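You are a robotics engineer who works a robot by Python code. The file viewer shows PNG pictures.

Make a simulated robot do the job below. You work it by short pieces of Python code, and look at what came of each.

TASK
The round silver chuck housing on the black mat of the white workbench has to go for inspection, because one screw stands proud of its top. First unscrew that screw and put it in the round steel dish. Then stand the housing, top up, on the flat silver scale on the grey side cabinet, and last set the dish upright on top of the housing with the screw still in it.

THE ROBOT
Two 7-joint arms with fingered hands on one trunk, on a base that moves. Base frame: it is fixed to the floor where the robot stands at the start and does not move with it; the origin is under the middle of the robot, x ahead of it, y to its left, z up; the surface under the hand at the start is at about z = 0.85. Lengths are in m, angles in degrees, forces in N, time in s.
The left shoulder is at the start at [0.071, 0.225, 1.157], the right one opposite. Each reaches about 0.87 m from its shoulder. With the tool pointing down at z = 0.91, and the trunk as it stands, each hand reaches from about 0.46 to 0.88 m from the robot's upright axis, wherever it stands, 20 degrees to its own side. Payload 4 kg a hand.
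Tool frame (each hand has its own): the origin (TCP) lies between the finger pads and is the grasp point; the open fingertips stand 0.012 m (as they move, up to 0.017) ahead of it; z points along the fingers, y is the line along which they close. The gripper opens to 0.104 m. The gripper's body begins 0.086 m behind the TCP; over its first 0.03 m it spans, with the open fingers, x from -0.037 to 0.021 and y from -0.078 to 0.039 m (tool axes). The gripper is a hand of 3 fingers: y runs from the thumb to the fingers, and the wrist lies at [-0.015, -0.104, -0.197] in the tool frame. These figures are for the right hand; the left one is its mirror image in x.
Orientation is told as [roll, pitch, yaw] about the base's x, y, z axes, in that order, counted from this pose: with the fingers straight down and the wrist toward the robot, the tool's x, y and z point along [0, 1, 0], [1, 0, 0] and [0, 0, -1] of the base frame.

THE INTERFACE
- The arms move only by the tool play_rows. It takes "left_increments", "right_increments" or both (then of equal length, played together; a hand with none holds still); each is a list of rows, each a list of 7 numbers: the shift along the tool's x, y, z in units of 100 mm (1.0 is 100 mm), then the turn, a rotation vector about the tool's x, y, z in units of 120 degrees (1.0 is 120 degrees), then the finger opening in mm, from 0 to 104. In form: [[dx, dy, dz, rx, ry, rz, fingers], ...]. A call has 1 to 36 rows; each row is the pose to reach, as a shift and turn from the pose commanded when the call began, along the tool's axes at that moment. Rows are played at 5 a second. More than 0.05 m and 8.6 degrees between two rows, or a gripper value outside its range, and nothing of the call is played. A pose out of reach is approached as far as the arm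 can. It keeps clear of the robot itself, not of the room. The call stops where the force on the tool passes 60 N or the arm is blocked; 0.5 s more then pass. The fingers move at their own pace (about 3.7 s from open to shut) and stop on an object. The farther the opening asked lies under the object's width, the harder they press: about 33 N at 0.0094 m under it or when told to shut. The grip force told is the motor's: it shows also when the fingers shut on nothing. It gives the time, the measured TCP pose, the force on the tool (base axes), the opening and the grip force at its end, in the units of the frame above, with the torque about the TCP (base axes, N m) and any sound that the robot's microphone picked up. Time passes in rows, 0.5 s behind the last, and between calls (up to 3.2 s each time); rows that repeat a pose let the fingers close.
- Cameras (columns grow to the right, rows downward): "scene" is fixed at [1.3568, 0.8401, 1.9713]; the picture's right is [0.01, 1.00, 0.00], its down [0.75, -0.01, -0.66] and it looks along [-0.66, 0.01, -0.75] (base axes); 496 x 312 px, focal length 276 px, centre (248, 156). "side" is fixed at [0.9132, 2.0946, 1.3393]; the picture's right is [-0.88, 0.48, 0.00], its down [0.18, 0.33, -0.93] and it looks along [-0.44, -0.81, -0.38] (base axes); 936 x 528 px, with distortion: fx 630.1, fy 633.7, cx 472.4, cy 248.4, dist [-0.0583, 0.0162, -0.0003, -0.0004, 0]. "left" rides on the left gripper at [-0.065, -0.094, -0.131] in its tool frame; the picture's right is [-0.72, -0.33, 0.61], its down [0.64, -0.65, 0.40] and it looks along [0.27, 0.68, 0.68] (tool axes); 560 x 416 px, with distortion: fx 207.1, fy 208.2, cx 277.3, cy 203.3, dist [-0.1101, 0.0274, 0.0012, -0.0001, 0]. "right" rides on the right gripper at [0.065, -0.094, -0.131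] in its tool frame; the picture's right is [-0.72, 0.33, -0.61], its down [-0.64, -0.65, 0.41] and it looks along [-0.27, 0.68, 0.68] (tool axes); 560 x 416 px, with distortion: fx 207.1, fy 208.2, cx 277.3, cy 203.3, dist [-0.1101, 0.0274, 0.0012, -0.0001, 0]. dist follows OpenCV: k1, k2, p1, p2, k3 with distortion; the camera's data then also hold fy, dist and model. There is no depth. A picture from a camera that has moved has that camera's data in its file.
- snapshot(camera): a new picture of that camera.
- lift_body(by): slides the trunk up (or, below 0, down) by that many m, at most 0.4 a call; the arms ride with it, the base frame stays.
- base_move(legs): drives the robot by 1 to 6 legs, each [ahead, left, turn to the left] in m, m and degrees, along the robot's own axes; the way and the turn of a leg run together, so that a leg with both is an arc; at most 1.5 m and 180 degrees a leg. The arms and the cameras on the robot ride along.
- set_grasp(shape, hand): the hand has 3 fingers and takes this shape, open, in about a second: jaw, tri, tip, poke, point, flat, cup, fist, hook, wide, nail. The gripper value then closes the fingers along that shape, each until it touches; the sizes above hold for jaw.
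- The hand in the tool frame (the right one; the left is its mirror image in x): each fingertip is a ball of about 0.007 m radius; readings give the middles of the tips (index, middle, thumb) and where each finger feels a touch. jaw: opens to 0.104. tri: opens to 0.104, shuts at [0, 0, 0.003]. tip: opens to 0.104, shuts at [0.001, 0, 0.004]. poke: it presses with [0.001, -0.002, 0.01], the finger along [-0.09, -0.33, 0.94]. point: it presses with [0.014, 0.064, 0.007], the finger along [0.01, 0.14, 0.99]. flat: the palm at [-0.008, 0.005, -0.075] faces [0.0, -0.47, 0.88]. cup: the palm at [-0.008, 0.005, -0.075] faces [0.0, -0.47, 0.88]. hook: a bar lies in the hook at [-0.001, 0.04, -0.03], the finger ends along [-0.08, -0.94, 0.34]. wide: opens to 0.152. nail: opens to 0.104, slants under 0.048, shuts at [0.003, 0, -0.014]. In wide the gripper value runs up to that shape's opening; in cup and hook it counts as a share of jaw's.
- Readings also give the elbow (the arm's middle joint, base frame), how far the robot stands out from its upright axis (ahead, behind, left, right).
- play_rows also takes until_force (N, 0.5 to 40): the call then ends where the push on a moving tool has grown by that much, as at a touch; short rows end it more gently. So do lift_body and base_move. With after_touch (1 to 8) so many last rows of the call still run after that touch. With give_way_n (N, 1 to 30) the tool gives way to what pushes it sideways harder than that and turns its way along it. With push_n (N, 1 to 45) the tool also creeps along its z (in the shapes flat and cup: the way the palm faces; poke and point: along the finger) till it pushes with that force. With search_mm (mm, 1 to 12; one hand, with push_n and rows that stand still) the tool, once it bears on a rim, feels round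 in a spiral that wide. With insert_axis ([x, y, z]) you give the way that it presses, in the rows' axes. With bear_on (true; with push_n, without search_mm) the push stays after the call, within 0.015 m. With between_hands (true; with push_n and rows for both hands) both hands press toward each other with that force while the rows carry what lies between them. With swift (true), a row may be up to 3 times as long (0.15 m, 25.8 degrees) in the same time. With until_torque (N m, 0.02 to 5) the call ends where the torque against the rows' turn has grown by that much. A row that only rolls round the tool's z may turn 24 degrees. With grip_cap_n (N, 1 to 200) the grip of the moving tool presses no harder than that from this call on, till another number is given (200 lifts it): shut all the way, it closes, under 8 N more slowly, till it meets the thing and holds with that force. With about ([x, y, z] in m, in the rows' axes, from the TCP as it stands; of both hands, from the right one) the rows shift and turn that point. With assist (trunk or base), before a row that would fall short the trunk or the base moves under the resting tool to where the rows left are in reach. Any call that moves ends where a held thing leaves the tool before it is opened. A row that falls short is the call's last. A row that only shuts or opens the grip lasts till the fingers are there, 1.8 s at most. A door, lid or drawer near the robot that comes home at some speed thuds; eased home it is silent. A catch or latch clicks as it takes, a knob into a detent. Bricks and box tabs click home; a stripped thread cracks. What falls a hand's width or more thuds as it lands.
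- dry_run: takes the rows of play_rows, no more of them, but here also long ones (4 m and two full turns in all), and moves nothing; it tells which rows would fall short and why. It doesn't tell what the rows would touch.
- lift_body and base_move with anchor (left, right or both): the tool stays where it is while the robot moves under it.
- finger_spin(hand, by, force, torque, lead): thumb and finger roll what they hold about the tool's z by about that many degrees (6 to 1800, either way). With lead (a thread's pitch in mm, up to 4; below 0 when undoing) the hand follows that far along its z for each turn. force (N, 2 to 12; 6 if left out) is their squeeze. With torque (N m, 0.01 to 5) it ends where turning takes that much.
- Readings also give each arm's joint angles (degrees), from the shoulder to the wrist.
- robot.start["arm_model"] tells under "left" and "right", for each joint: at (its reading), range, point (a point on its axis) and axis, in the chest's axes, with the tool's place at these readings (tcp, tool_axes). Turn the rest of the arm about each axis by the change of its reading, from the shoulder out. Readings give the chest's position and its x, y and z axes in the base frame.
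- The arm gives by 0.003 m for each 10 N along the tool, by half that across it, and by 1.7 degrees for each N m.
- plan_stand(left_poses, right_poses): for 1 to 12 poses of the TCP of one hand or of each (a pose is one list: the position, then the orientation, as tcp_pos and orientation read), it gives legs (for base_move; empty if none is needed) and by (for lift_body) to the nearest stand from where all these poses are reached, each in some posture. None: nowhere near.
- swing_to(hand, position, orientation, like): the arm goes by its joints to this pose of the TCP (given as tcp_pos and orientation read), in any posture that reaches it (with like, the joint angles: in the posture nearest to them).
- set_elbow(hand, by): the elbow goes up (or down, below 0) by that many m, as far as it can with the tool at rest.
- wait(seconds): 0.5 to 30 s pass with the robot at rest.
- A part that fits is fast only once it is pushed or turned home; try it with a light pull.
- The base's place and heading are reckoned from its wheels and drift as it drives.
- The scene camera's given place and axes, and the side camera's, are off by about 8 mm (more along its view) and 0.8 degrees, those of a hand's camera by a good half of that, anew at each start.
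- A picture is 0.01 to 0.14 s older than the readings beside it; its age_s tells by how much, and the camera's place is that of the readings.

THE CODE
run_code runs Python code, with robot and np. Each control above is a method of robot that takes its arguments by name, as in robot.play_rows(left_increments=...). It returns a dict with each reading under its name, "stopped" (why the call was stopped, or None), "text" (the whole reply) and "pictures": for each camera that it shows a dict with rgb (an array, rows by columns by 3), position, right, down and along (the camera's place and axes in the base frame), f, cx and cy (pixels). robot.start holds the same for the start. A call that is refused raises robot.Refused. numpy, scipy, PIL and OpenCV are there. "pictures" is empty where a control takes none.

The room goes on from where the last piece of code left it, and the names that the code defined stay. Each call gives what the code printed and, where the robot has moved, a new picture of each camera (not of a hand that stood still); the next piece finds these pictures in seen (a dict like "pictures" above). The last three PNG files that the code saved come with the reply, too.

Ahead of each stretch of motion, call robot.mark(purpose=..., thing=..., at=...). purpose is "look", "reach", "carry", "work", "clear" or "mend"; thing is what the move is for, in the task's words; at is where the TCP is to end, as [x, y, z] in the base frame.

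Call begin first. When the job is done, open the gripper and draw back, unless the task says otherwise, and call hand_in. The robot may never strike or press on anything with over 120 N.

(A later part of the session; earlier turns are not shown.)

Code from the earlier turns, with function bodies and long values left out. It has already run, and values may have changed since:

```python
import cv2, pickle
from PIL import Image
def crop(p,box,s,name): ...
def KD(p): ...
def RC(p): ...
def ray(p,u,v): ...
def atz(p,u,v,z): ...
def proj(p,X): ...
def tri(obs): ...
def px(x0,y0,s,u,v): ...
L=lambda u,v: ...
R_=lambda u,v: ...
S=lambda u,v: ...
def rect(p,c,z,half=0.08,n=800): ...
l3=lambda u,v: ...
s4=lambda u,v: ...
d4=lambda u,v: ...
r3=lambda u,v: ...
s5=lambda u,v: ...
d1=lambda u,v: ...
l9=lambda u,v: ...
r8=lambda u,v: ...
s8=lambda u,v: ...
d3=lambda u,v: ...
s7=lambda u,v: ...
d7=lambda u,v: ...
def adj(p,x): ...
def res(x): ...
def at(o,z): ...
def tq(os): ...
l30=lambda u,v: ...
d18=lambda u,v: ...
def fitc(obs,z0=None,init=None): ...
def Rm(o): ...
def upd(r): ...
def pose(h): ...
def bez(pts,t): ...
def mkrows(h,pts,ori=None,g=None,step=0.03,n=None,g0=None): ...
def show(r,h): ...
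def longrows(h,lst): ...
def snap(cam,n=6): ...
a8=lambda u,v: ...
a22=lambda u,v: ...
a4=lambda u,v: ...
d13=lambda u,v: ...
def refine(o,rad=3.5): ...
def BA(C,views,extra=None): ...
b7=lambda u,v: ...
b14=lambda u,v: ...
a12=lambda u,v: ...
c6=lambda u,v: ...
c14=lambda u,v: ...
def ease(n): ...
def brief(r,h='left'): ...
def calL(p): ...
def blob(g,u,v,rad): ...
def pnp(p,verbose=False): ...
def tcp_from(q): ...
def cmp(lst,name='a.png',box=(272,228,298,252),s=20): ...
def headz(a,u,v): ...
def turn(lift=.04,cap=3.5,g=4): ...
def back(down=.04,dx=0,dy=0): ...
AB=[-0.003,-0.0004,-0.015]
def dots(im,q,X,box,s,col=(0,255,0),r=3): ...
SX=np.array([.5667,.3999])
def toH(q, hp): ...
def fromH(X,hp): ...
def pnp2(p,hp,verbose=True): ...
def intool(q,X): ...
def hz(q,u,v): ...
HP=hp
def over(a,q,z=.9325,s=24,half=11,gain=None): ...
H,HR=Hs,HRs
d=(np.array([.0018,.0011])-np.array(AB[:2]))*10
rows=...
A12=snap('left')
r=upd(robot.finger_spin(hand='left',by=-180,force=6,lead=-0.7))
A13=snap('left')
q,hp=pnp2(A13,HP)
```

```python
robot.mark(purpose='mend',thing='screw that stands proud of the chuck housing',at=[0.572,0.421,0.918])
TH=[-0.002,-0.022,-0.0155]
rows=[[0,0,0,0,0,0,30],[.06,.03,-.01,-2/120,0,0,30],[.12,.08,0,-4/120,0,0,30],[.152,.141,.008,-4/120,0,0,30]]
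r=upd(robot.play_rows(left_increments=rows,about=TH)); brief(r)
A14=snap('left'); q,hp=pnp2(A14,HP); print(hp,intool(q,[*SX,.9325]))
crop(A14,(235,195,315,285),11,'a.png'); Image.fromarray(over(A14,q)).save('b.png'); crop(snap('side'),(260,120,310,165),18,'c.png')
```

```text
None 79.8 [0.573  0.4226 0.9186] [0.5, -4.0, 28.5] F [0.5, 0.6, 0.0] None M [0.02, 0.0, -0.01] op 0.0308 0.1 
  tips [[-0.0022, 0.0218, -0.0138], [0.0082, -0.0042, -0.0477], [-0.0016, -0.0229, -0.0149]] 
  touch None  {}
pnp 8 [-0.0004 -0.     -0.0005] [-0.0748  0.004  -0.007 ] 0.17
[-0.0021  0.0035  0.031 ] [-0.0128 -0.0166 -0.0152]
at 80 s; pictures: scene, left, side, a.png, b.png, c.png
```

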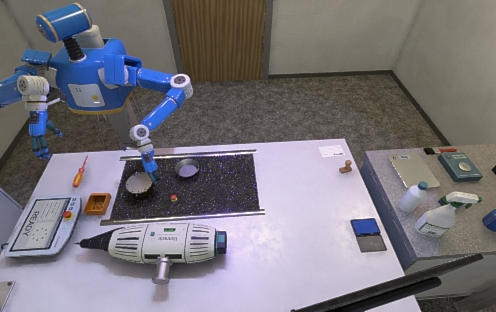

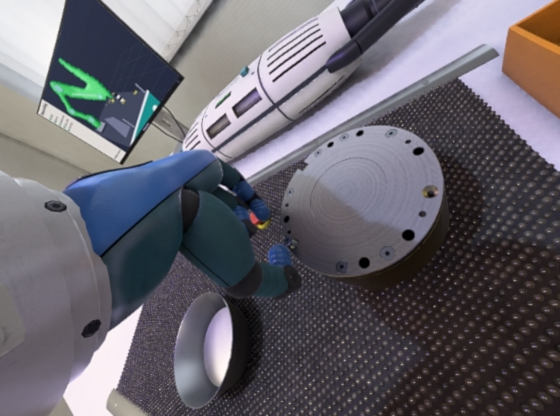

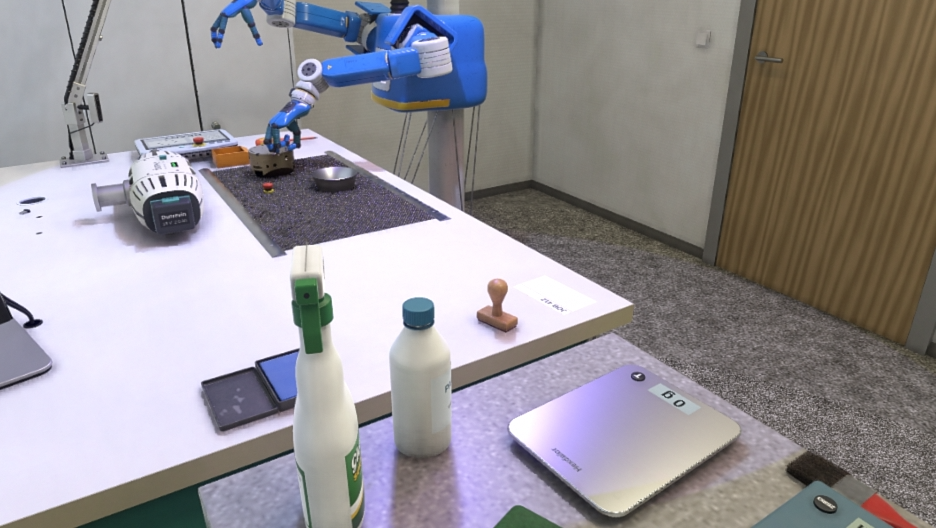

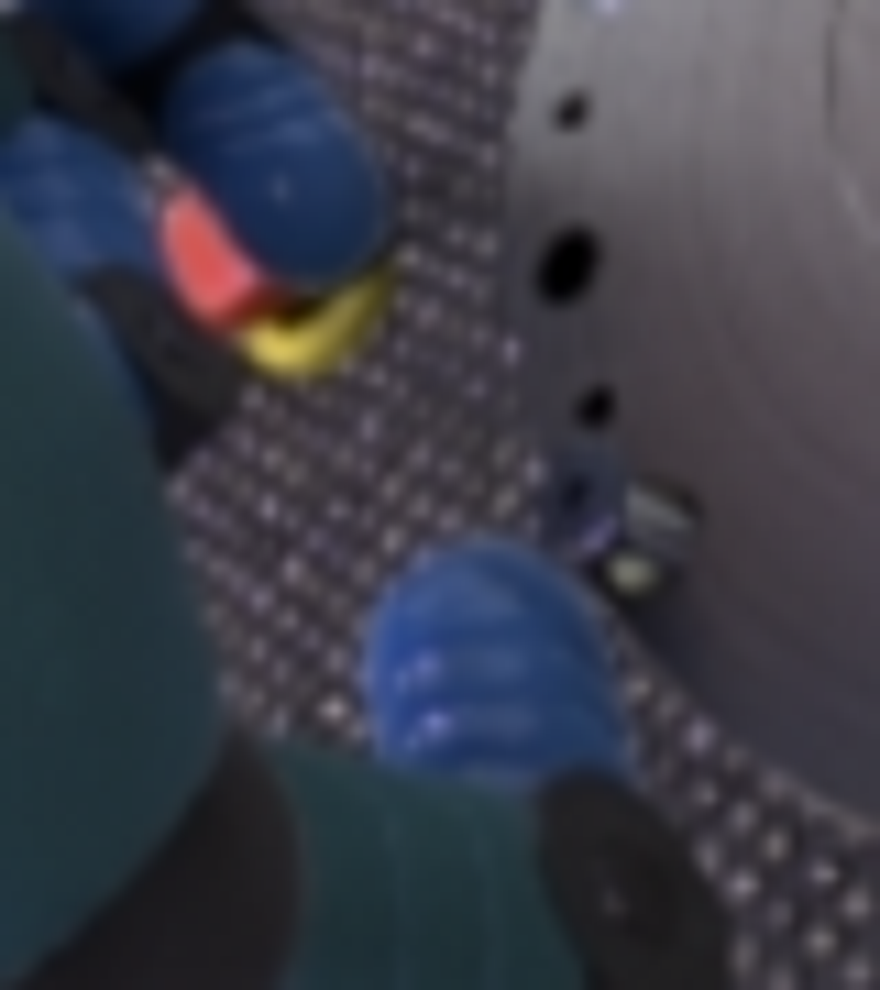

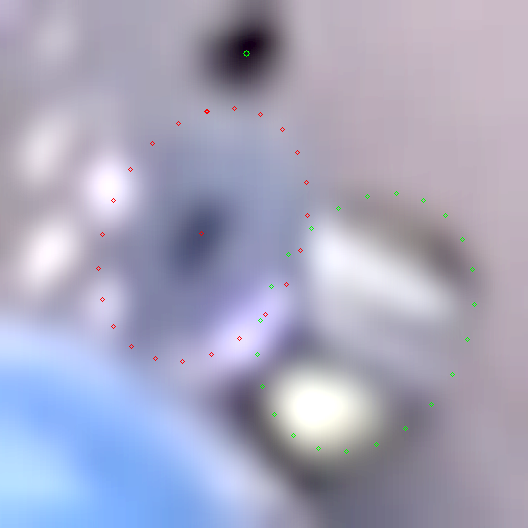

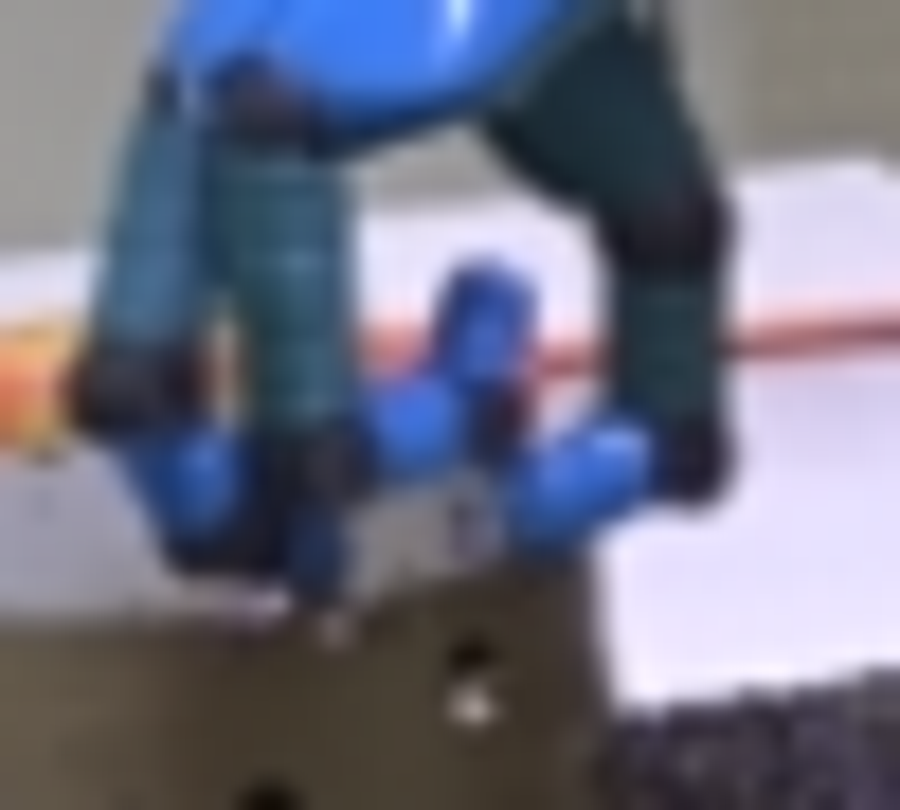

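```python
HP=hp
robot.mark(purpose='work',thing='screw that stands proud of the chuck housing',at=[0.581,0.409,0.918])
_,Rt=pose('left'); Rl=Rm([0,0,28.5]); M=Rt.T@Rl
cur=np.array([11.0,-5.9,0])
def orb(a,rho,dz=0.8): return np.array([rho*np.sin(np.radians(a)),-rho*np.cos(np.radians(a)),dz])
def mm(pts,g,cur): return [[*map(float,M@(p-cur)/100),0,0,0,g] for p in pts]
pts=[orb(60,10),orb(55,7),orb(30,7),orb(5,7),orb(-20,7),orb(-45,7),orb(-45,7),orb(-45,7)]
r=upd(robot.play_rows(left_increments=mm(pts,30,cur))); brief(r); cur=pts[-1]
print('F tool',Rl.T@r['left_wrist_force'],Rl.T@r['left_mean force'])
A15=snap('left'); q,hp=pnp2(A15,HP); print(hp,intool(q,[*SX,.9325]))
crop(A15,(235,195,315,285),11,'a.png'); Image.fromarray(over(A15,q)).save('b.png')
```

```text
None 81.9 [0.5792 0.4149 0.9175] [0.5, -3.9, 28.3] F [-7.6, 8.9, 3.4] [-7.01, 8.65, 3.65] M [-0.11, 0.01, -0.2] op 0.0309 0.0 
  tips [[-0.0022, 0.0218, -0.0138], [0.0082, -0.0042, -0.0477], [-0.0003, -0.0236, -0.0153]] 
  touch [None, None, [-0.0054, -0.0204, -0.0087]] [None, None, [0.5634, 0.4002, 0.9247]] {}
F tool [11.4479 -2.4323 -3.4   ] [10.9467 -2.0331 -3.65  ]
Traceback (most recent call last):
  File "code41", line 11, in <module>
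    A15=snap('left'); q,hp=pnp2(A15,HP); print(hp,intool(q,[*SX,.9325]))
                           ~~~~^^^^^^^^
  File "code35", line 21, in pnp2
    s=least_squares(res,np.zeros(6),loss='soft_l1',x_scale=.01); x=s.x
  File "code35", line 20, in res
    qq=adj(toH(q,x[[0,1,5]]),np.r_[0,0,x[2],x[3],x[4],0]); return np.r_[np.concatenate([(proj(qq,X)[0]-uv)/.12 for X,uv in ob]),x[:2]/.003,x[2]/.001,x[3:5]/np.radians(.15),x[5]/np.radians(1)]
                                                                        ~~~~~~~~~~~~~~^^^^^^^^^^^^^^^^^^^^^^^^^^^^^^^^^^^^^^^^^
ValueError: need at least one array to concatenate
at 82 s; pictures: scene, left, side
```

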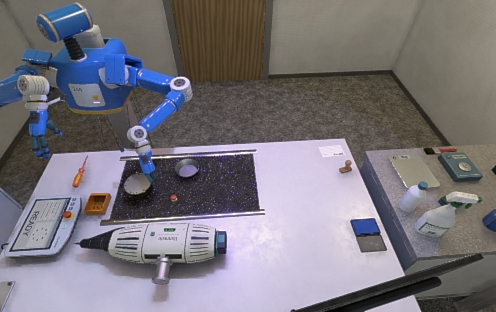

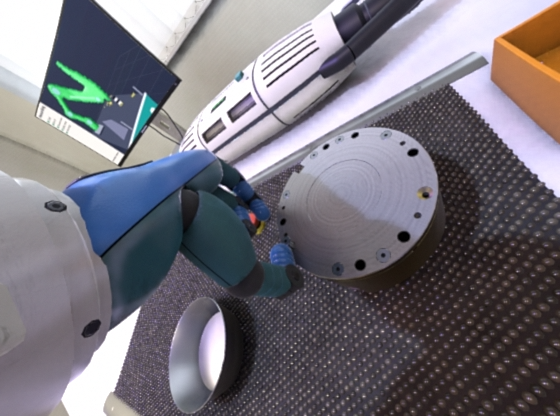

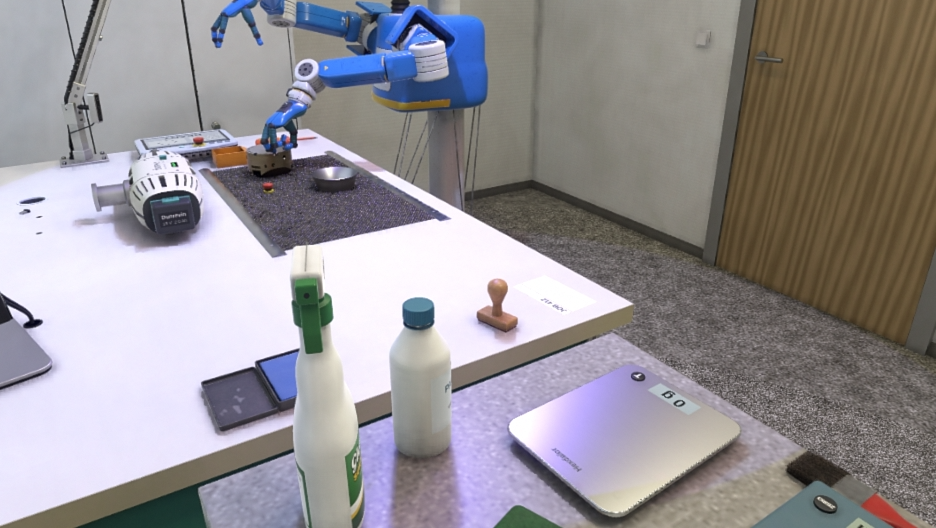

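```python
def findH(a,hp0,rng=.02):
    q=calL(a); g=cv2.GaussianBlur(a['rgb'].astype(np.float32).mean(2),(0,0),1.0); g=g/cv2.GaussianBlur(g,(0,0),5)
    best=[]
    for t in np.radians(np.arange(-12,12.1,1.0)):
        dx,dy=np.meshgrid(np.arange(-rng,rng,.001),np.arange(-rng,rng,.001)); base=fromH(H[:6],hp0+[0,0,t])
        X=(base[None]+np.c_[dx.ravel(),dy.ravel(),0*dx.ravel()][:,None]).reshape(-1,3)
        uv=proj(q,X).round().astype(int); uv[:,0]=uv[:,0].clip(0,559); uv[:,1]=uv[:,1].clip(0,415)
        sc=np.minimum(g[uv[:,1],uv[:,0]],1).reshape(-1,6).sum(1); i=sc.argmin(); best.append((sc[i],dx.ravel()[i],dy.ravel()[i],t))
    b=min(best); return hp0+np.array(b[1:])
def look(z=.9325,rng=.02):
    global HP,LA,LQ
    LA=snap('left'); hp=findH(LA,HP,rng); LQ,hp=pnp2(LA,hp); print('hp',hp,'screw in tool',intool(LQ,[*SX,z]),'world',fromH([*SX,z],hp)); HP=hp
    crop(LA,(235,195,315,285),11,'a.png'); Image.fromarray(over(LA,LQ,z)).save('b.png'); crop(snap('side'),(245,120,310,185),14,'c.png')
look()
```

```text
pnp 8 [-0.0002 -0.0003 -0.0005] [-0.0063  0.0182  0.8473] 0.19
hp [ 0.0027 -0.0038  0.0458] screw in tool [-0.0096 -0.0172 -0.0162] world [[0.5674 0.3947 0.9325]]
at 82 s; pictures: a.png, b.png, c.png
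```

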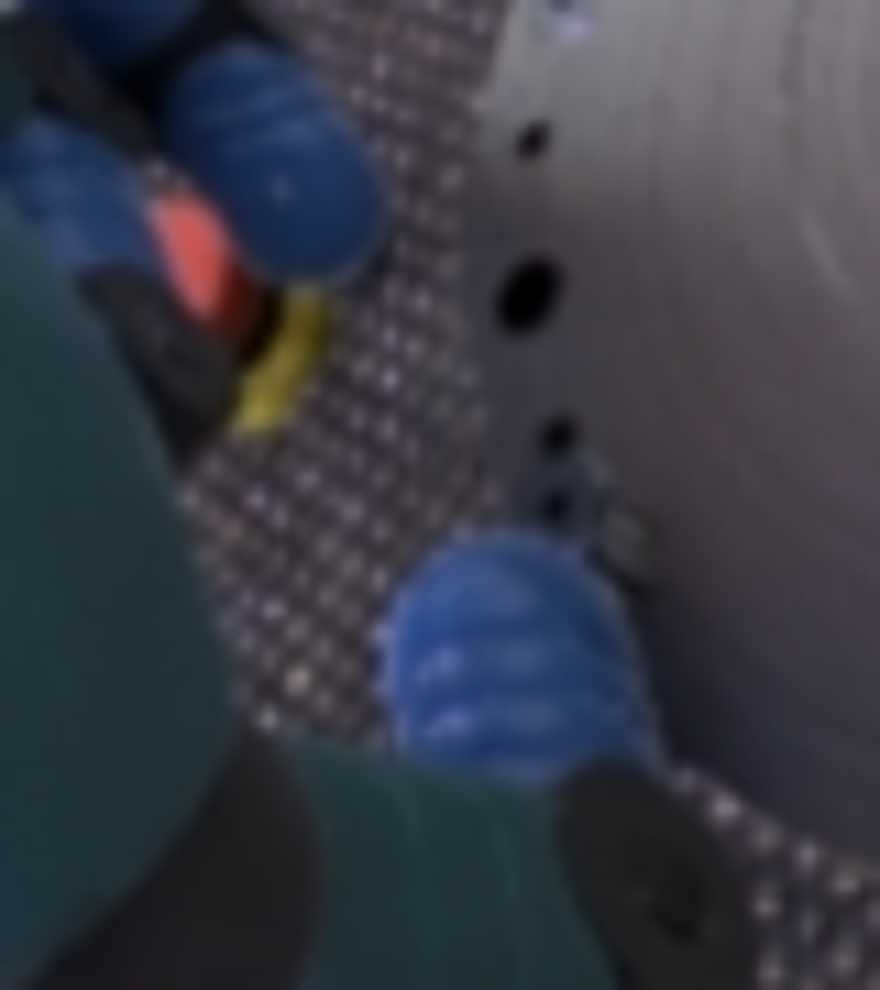

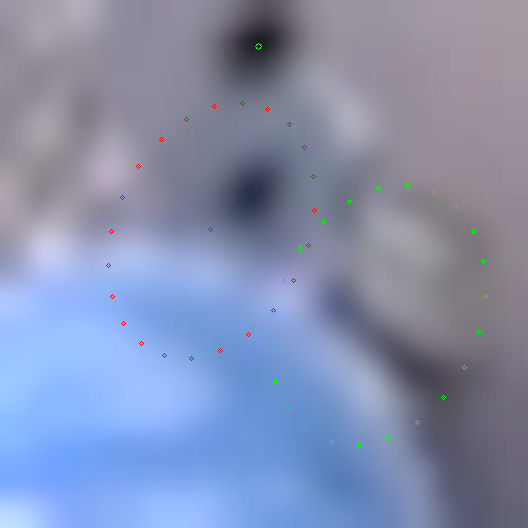

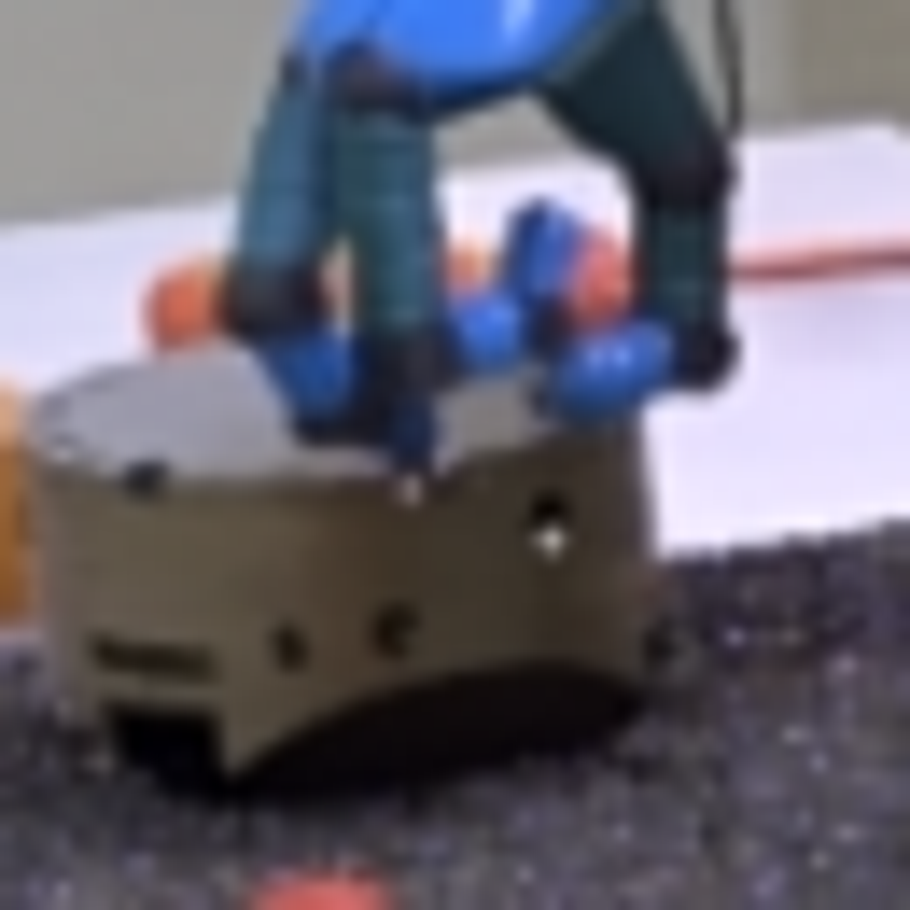

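```python
robot.mark(purpose='mend',thing='screw that stands proud of the chuck housing',at=[0.567,0.398,0.917])
ds=Rl.T@np.array([.5674-.5633,.3947-.4025,0])*1000
s14=np.array([-12.8,-16.6,0]); cmd=np.array([-15.95,.95,0])
tgt=s14+ds-cmd-np.array([-2.8,-.3,0]); print(tgt)
pts=[np.array([6,-1,-.5]),np.array([7,-6,-2.2]),np.array([3,-13,-2.2]),tgt+[0,0,-2],tgt+[0,0,-1],tgt+[0,0,.6]]
rows=mm(pts,30,np.zeros(3))
for rw,g in zip(rows,(30,30,28,23,18,16)): rw[6]=g
r=upd(robot.play_rows(left_increments=rows)); brief(r); look()
```

```text
[ -2.8611 -17.3687   0.    ]
None 84.1 [0.5657 0.3972 0.9147] [0.4, -3.9, 28.5] F [0.0, 0.1, 1.0] None M [-0.01, -0.01, -0.01] op 0.018 7.8 
  tips [[-0.0039, 0.0136, -0.0149], [0.0094, -0.0036, -0.05], [-0.0035, -0.0143, -0.017]] 
  touch None  {}
pnp 7 [0.0004 0.0005 0.0006] [0.1657 0.1387 0.0107] 0.67
hp [ 0.003  -0.0023  0.046 ] screw in tool [-0.0021  0.0011 -0.016 ] world [[0.5678 0.3962 0.9325]]
at 84 s; pictures: scene, left, side, a.png, b.png, c.png
```

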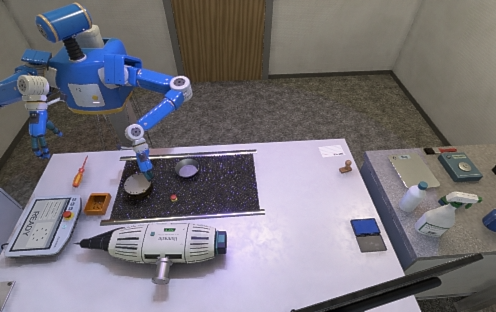

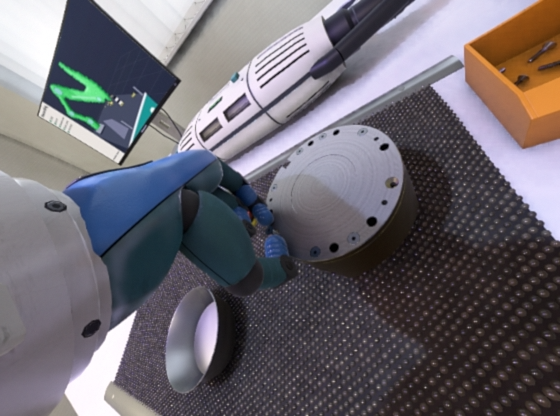

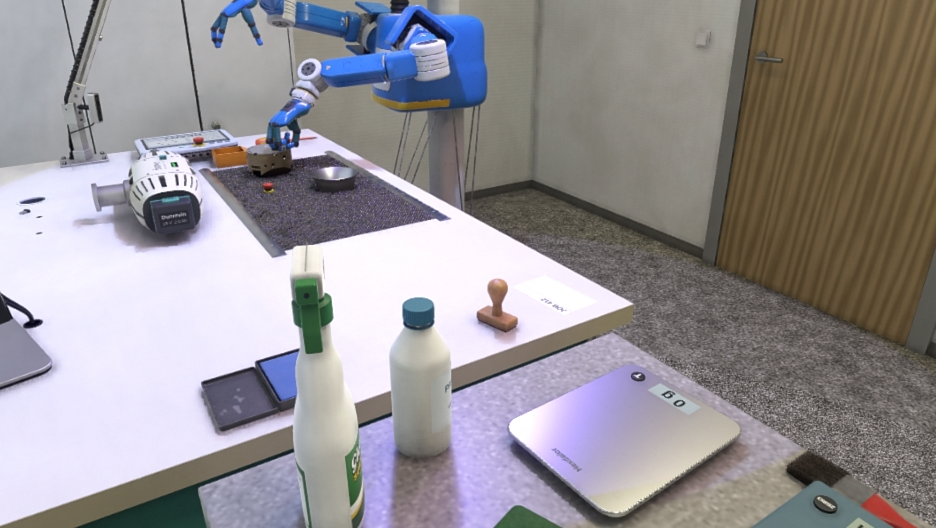

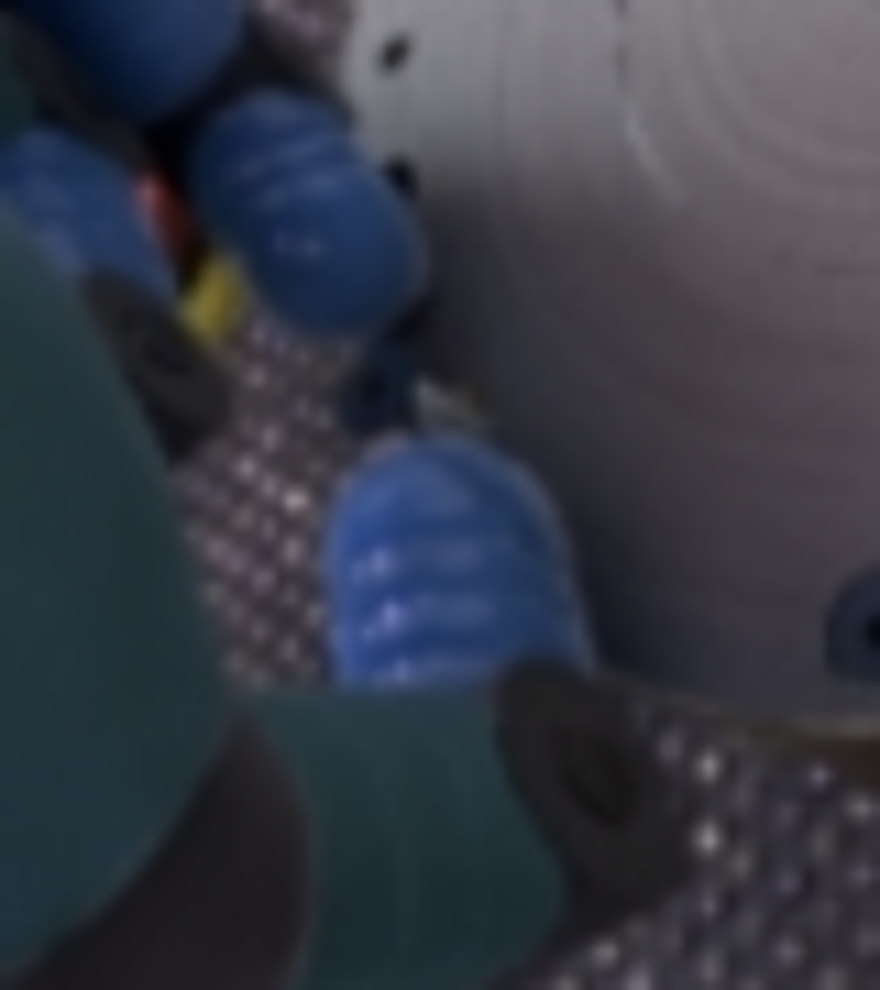

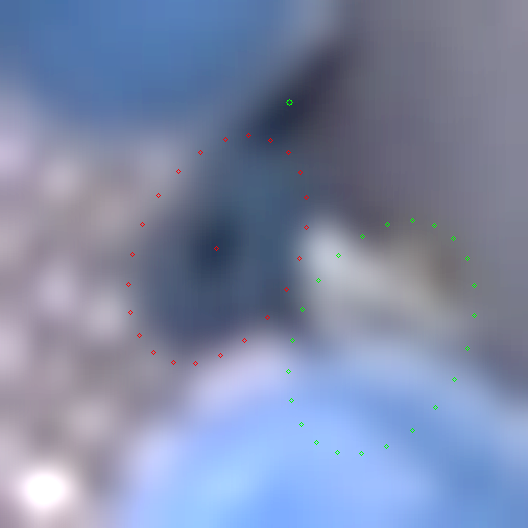

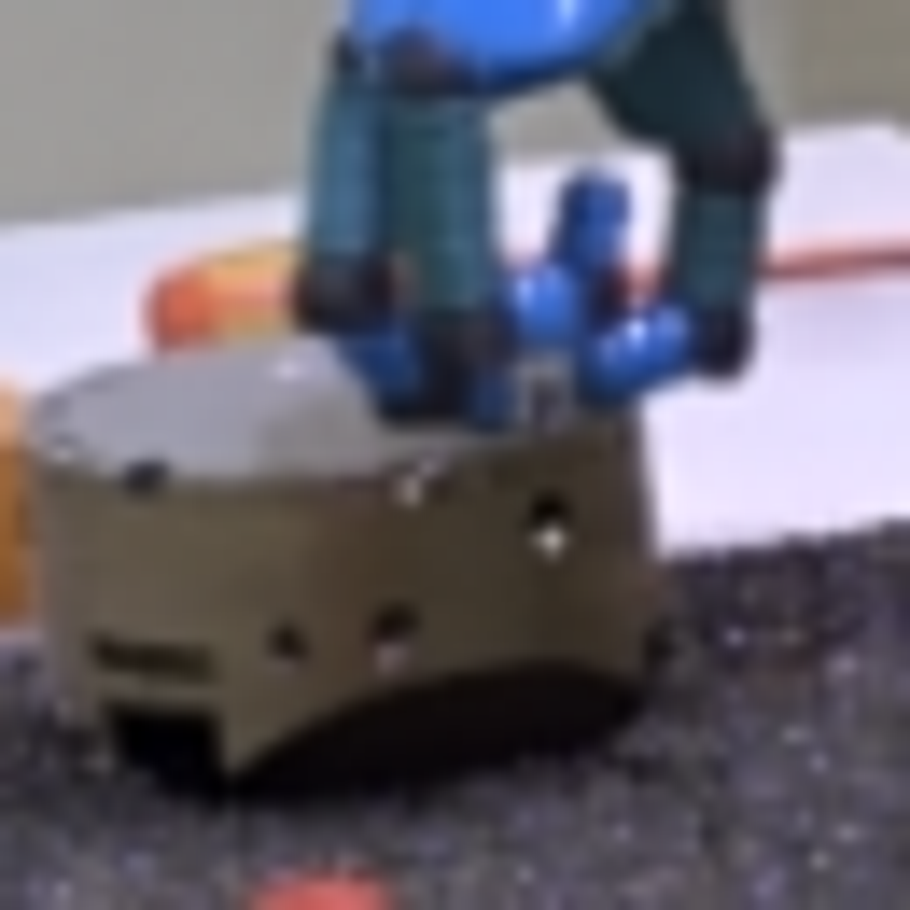

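```python
r=upd(robot.play_rows(left_increments=mm([np.array([.9,1.2,0])],16,np.zeros(3))+mm([np.array([.9,1.2,0])]*4,0,np.zeros(3)),grip_cap_n=6)); brief(r); look(rng=.004)
print('F tool',Rl.T@r['left_wrist_force'],Rl.T@r.get('left_mean force',[0,0,0])); B0=LA
```

```text
None 86.2 [0.5679 0.4006 0.9168] [0.4, -3.9, 28.5] F [0.9, 0.9, 1.8] [0.34, -0.02, 1.72] M [-0.03, 0.0, 0.01] op 0.0033 5.7 
  tips [[-0.0037, 0.0072, -0.0134], [0.0095, -0.0042, -0.0563], [-0.0029, -0.0104, -0.0161]] 
  touch [[-0.0049, 0.0027, -0.0126], None, [-0.0024, -0.0047, -0.0153]] [[0.5719, 0.3971, 0.9295], None, [0.5641, 0.3957, 0.9317]] {}
pnp 6 [-0.0014  0.0003 -0.0002] [ 0.0011  0.1408 -0.0962] 0.16
hp [ 0.0016 -0.003   0.0443] screw in tool [-0.0031 -0.0008 -0.016 ] world [[0.5664 0.3955 0.9325]]
F tool [ 0.3615  1.2204 -1.8   ] [-0.1798  0.2893 -1.72  ]
at 86 s; pictures: scene, left, side, a.png, b.png, c.png
```

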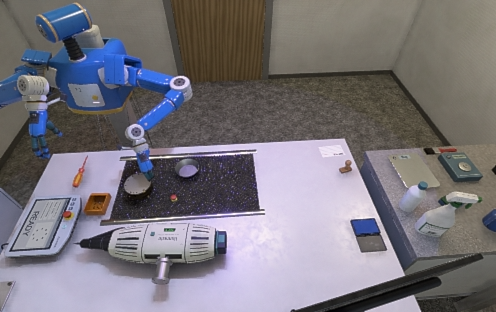

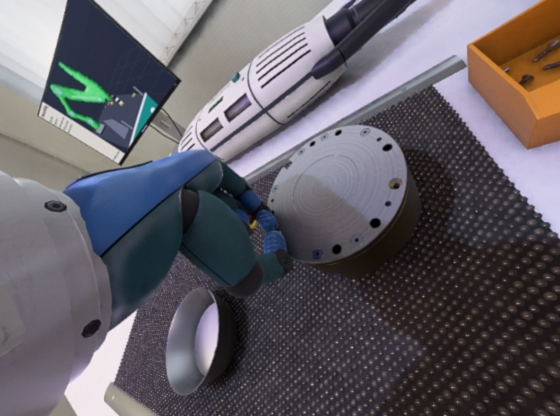

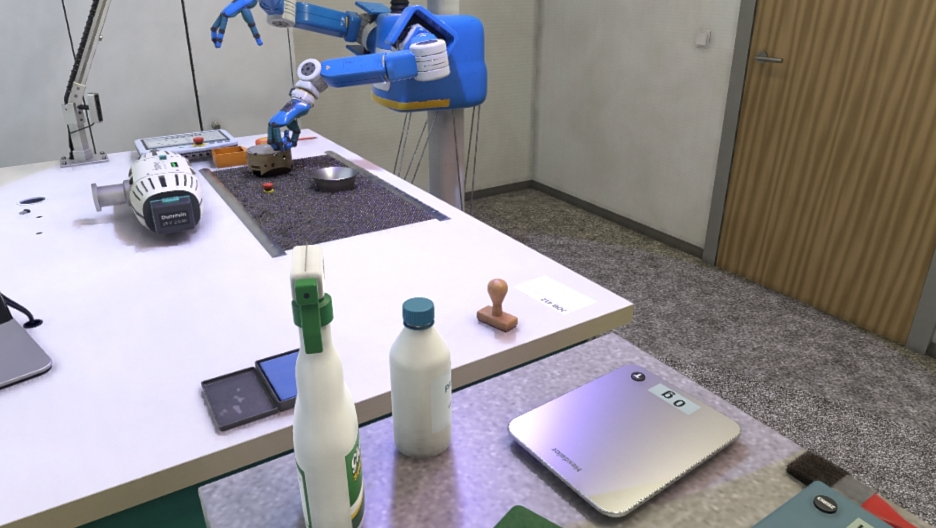

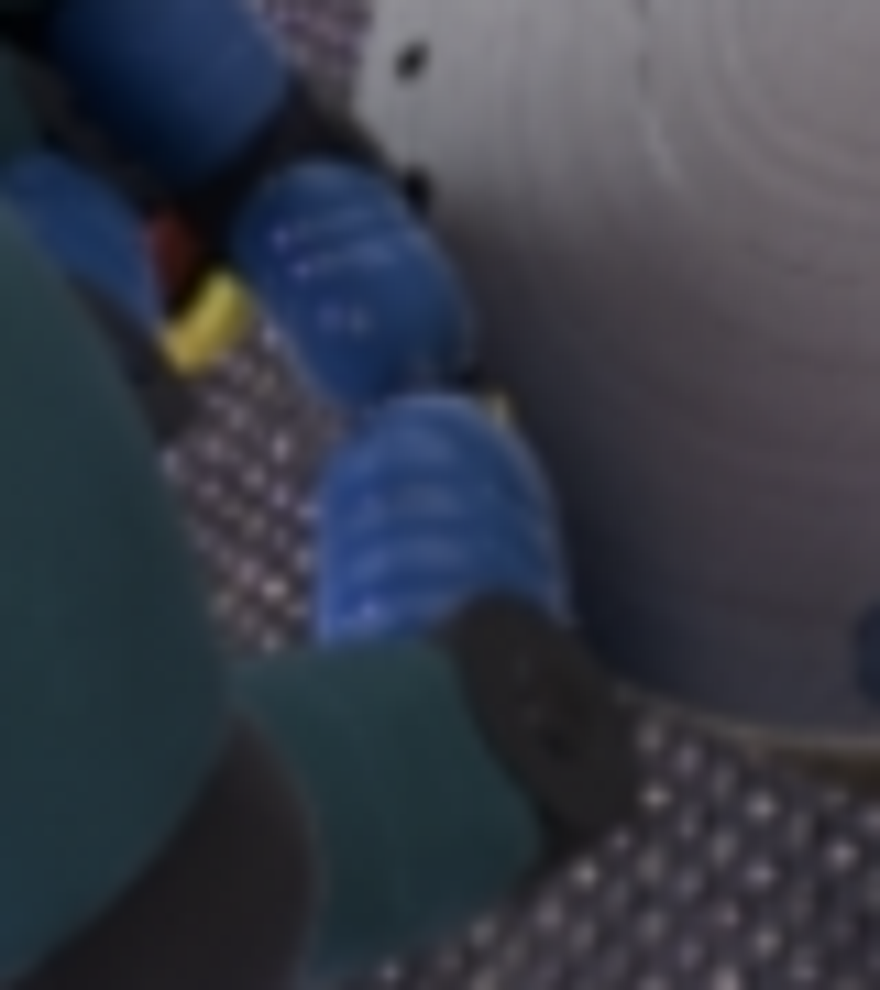

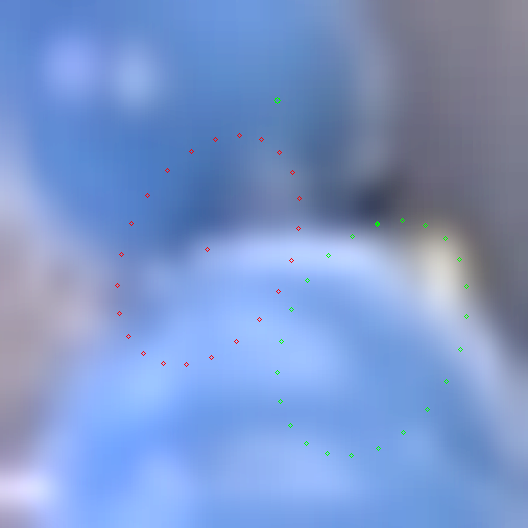

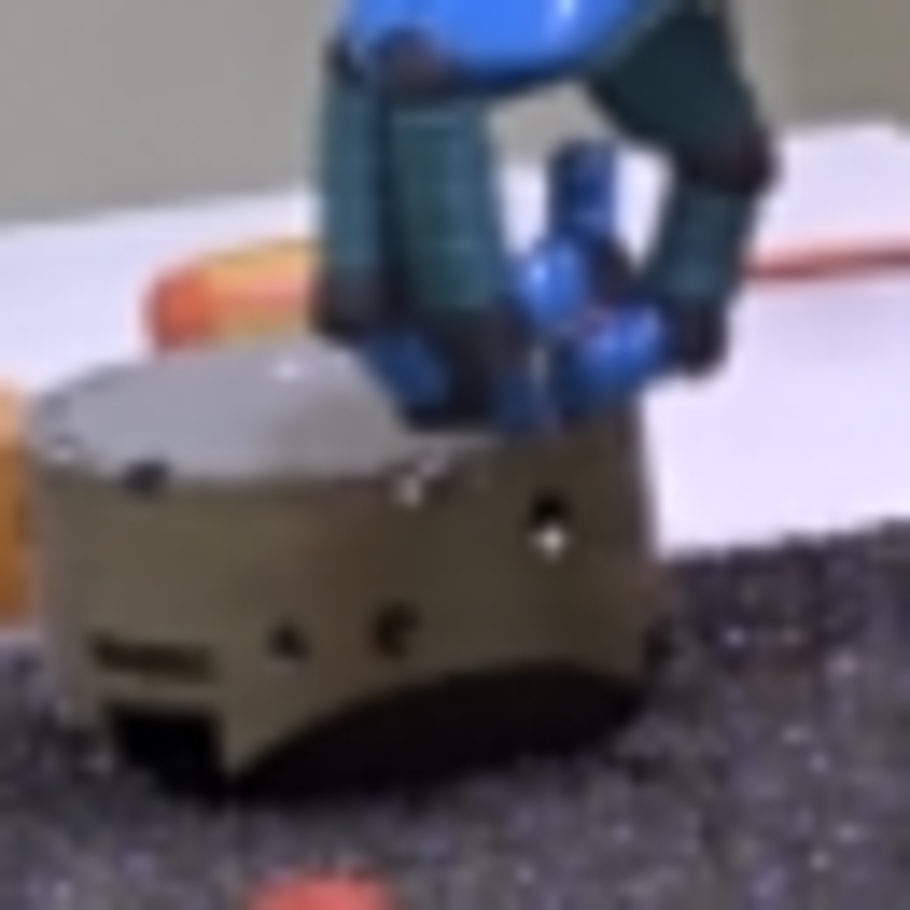

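```python
robot.mark(purpose='work',thing='screw that stands proud of the chuck housing',at=[0.567,0.399,0.92])
r=upd(robot.play_rows(left_increments=mm([np.array([0,0,-3.2])]*4,0,np.zeros(3)))); brief(r); look(rng=.004)
print('F tool',Rl.T@r['left_wrist_force'],Rl.T@r.get('left_mean force',[0,0,0])); B1=LA
```

```text
None 87.3 [0.5687 0.3986 0.9184] [0.4, -3.9, 28.5] F [0.6, 0.1, 0.1] [0.15, -0.33, -0.73] M [-0.02, 0.01, 0.0] op 0.0026 6.1 
  tips [[-0.0031, 0.0069, -0.0131], [0.0089, -0.0028, -0.0593], [-0.0029, -0.0104, -0.0161]] 
  touch [[-0.0044, 0.0024, -0.0133], None, [-0.0031, -0.0052, -0.0144]] [[0.5722, 0.3954, 0.9318], None, [0.5648, 0.3928, 0.9324]] {}
pnp 6 [-0.0006  0.0013  0.    ] [0.1054 0.1096 0.0102] 0.11
hp [ 0.0031 -0.0027  0.0445] screw in tool [-0.0031 -0.0011 -0.0143] world [[0.5678 0.3958 0.9325]]
F tool [-0.1984  0.575  -0.1   ] [-0.3616 -0.0256  0.73  ]
at 87 s; pictures: scene, side, a.png, b.png, c.png
```

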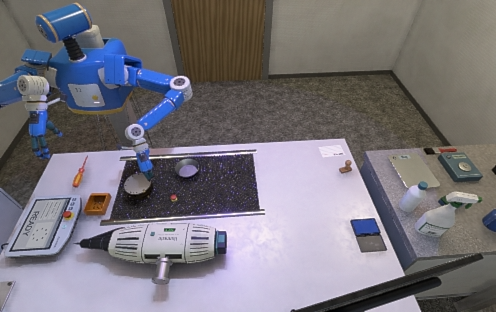

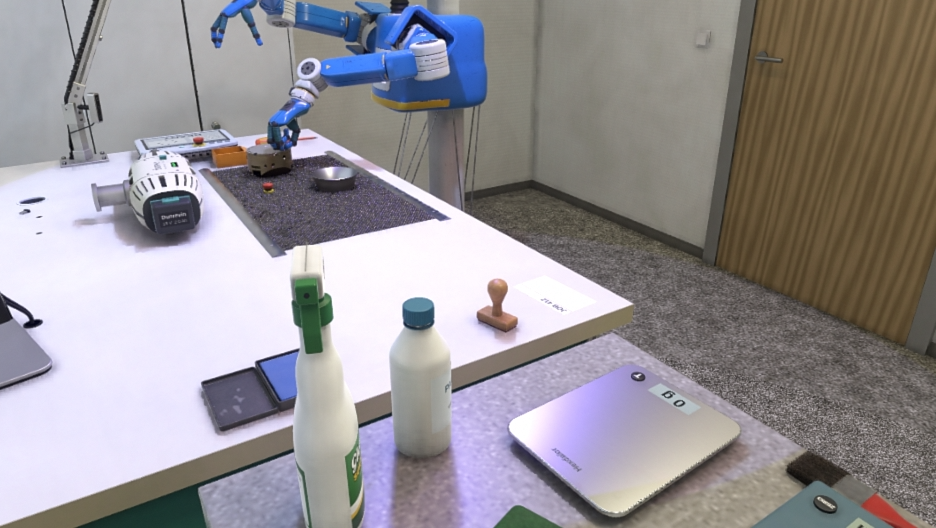

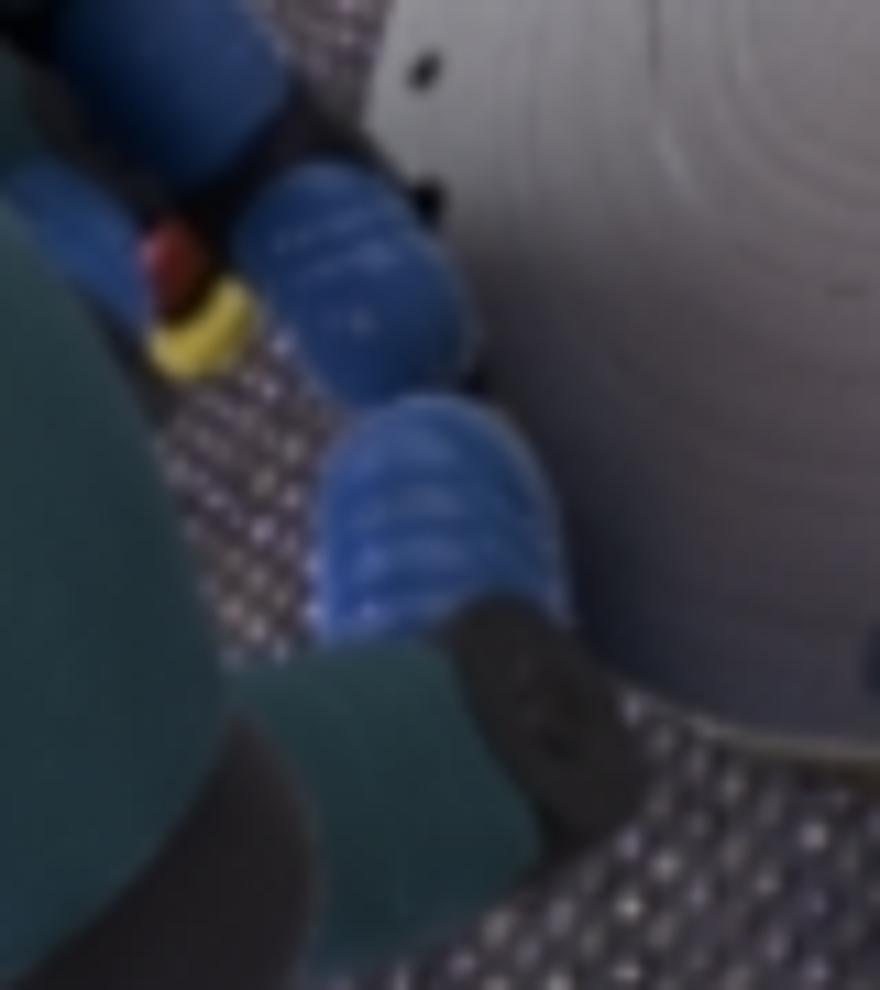

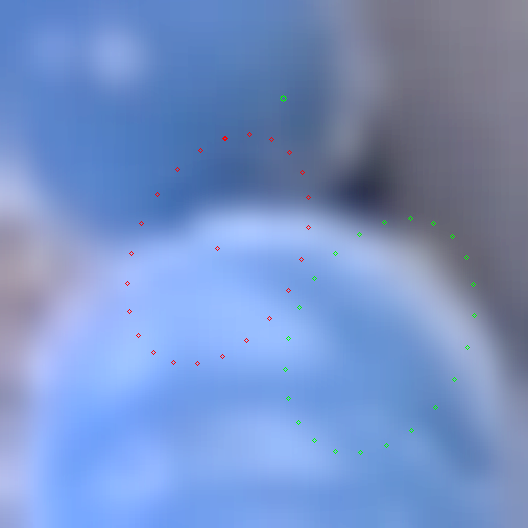

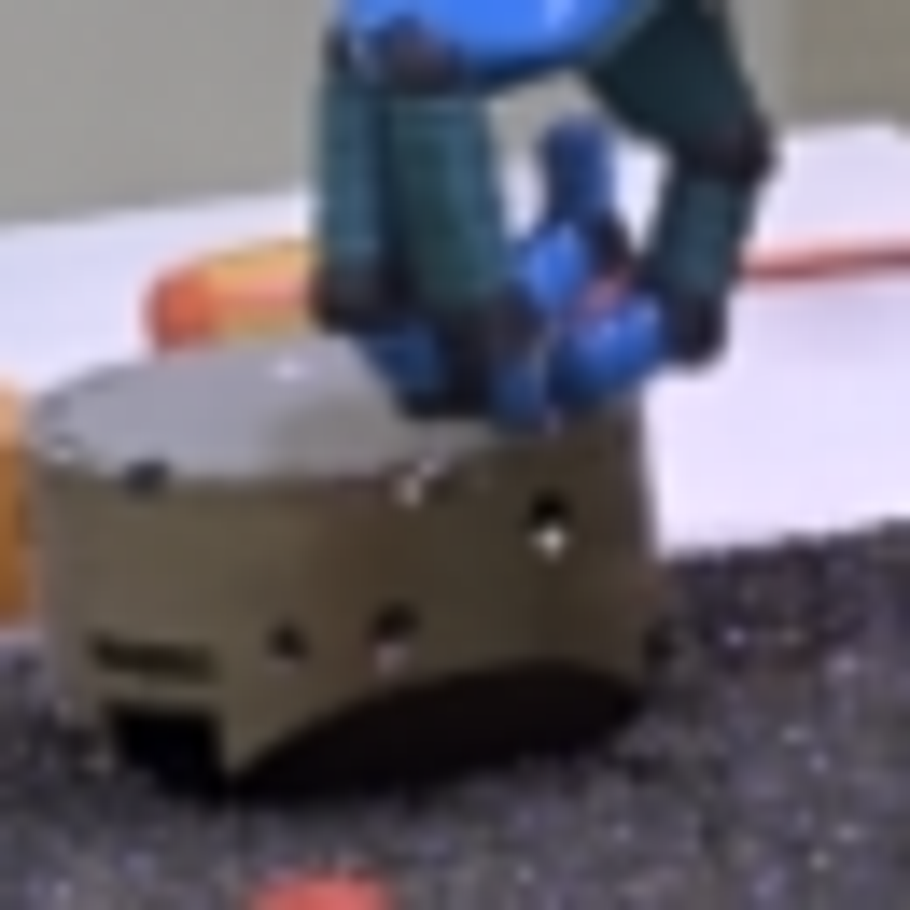

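```python
r=upd(robot.play_rows(left_increments=mm([np.array([0,0,-3.0])]*4,0,np.zeros(3)))); brief(r); look(rng=.004)
print('F tool',Rl.T@r['left_wrist_force'],Rl.T@r.get('left_mean force',[0,0,0])); B2=LA
```

```text
None 88.2 [0.5674 0.4004 0.9229] [0.4, -3.9, 28.5] F [2.1, -0.6, -0.2] [1.35, 0.25, 0.58] M [-0.02, -0.01, 0.03] op 0.0011 5.7 
  tips [[-0.0036, 0.0058, -0.0137], [0.0089, -0.0028, -0.0593], [-0.0019, -0.01, -0.0159]] 
  touch [[-0.003, 0.0015, -0.0085], None, [-0.0018, -0.005, -0.0096]] [[0.5697, 0.3982, 0.9315], None, [0.5633, 0.3961, 0.9321]] {}
pnp 7 [0.0002 0.0004 0.0013] [0.0881 0.2023 0.007 ] 0.49
hp [ 0.0032 -0.0033  0.0446] screw in tool [-0.0031 -0.001  -0.0102] world [[0.568  0.3952 0.9325]]
F tool [-1.5293  1.5592  0.2   ] [-0.4245  1.3057 -0.58  ]
at 88 s; pictures: scene, left, side, a.png, b.png, c.png
```

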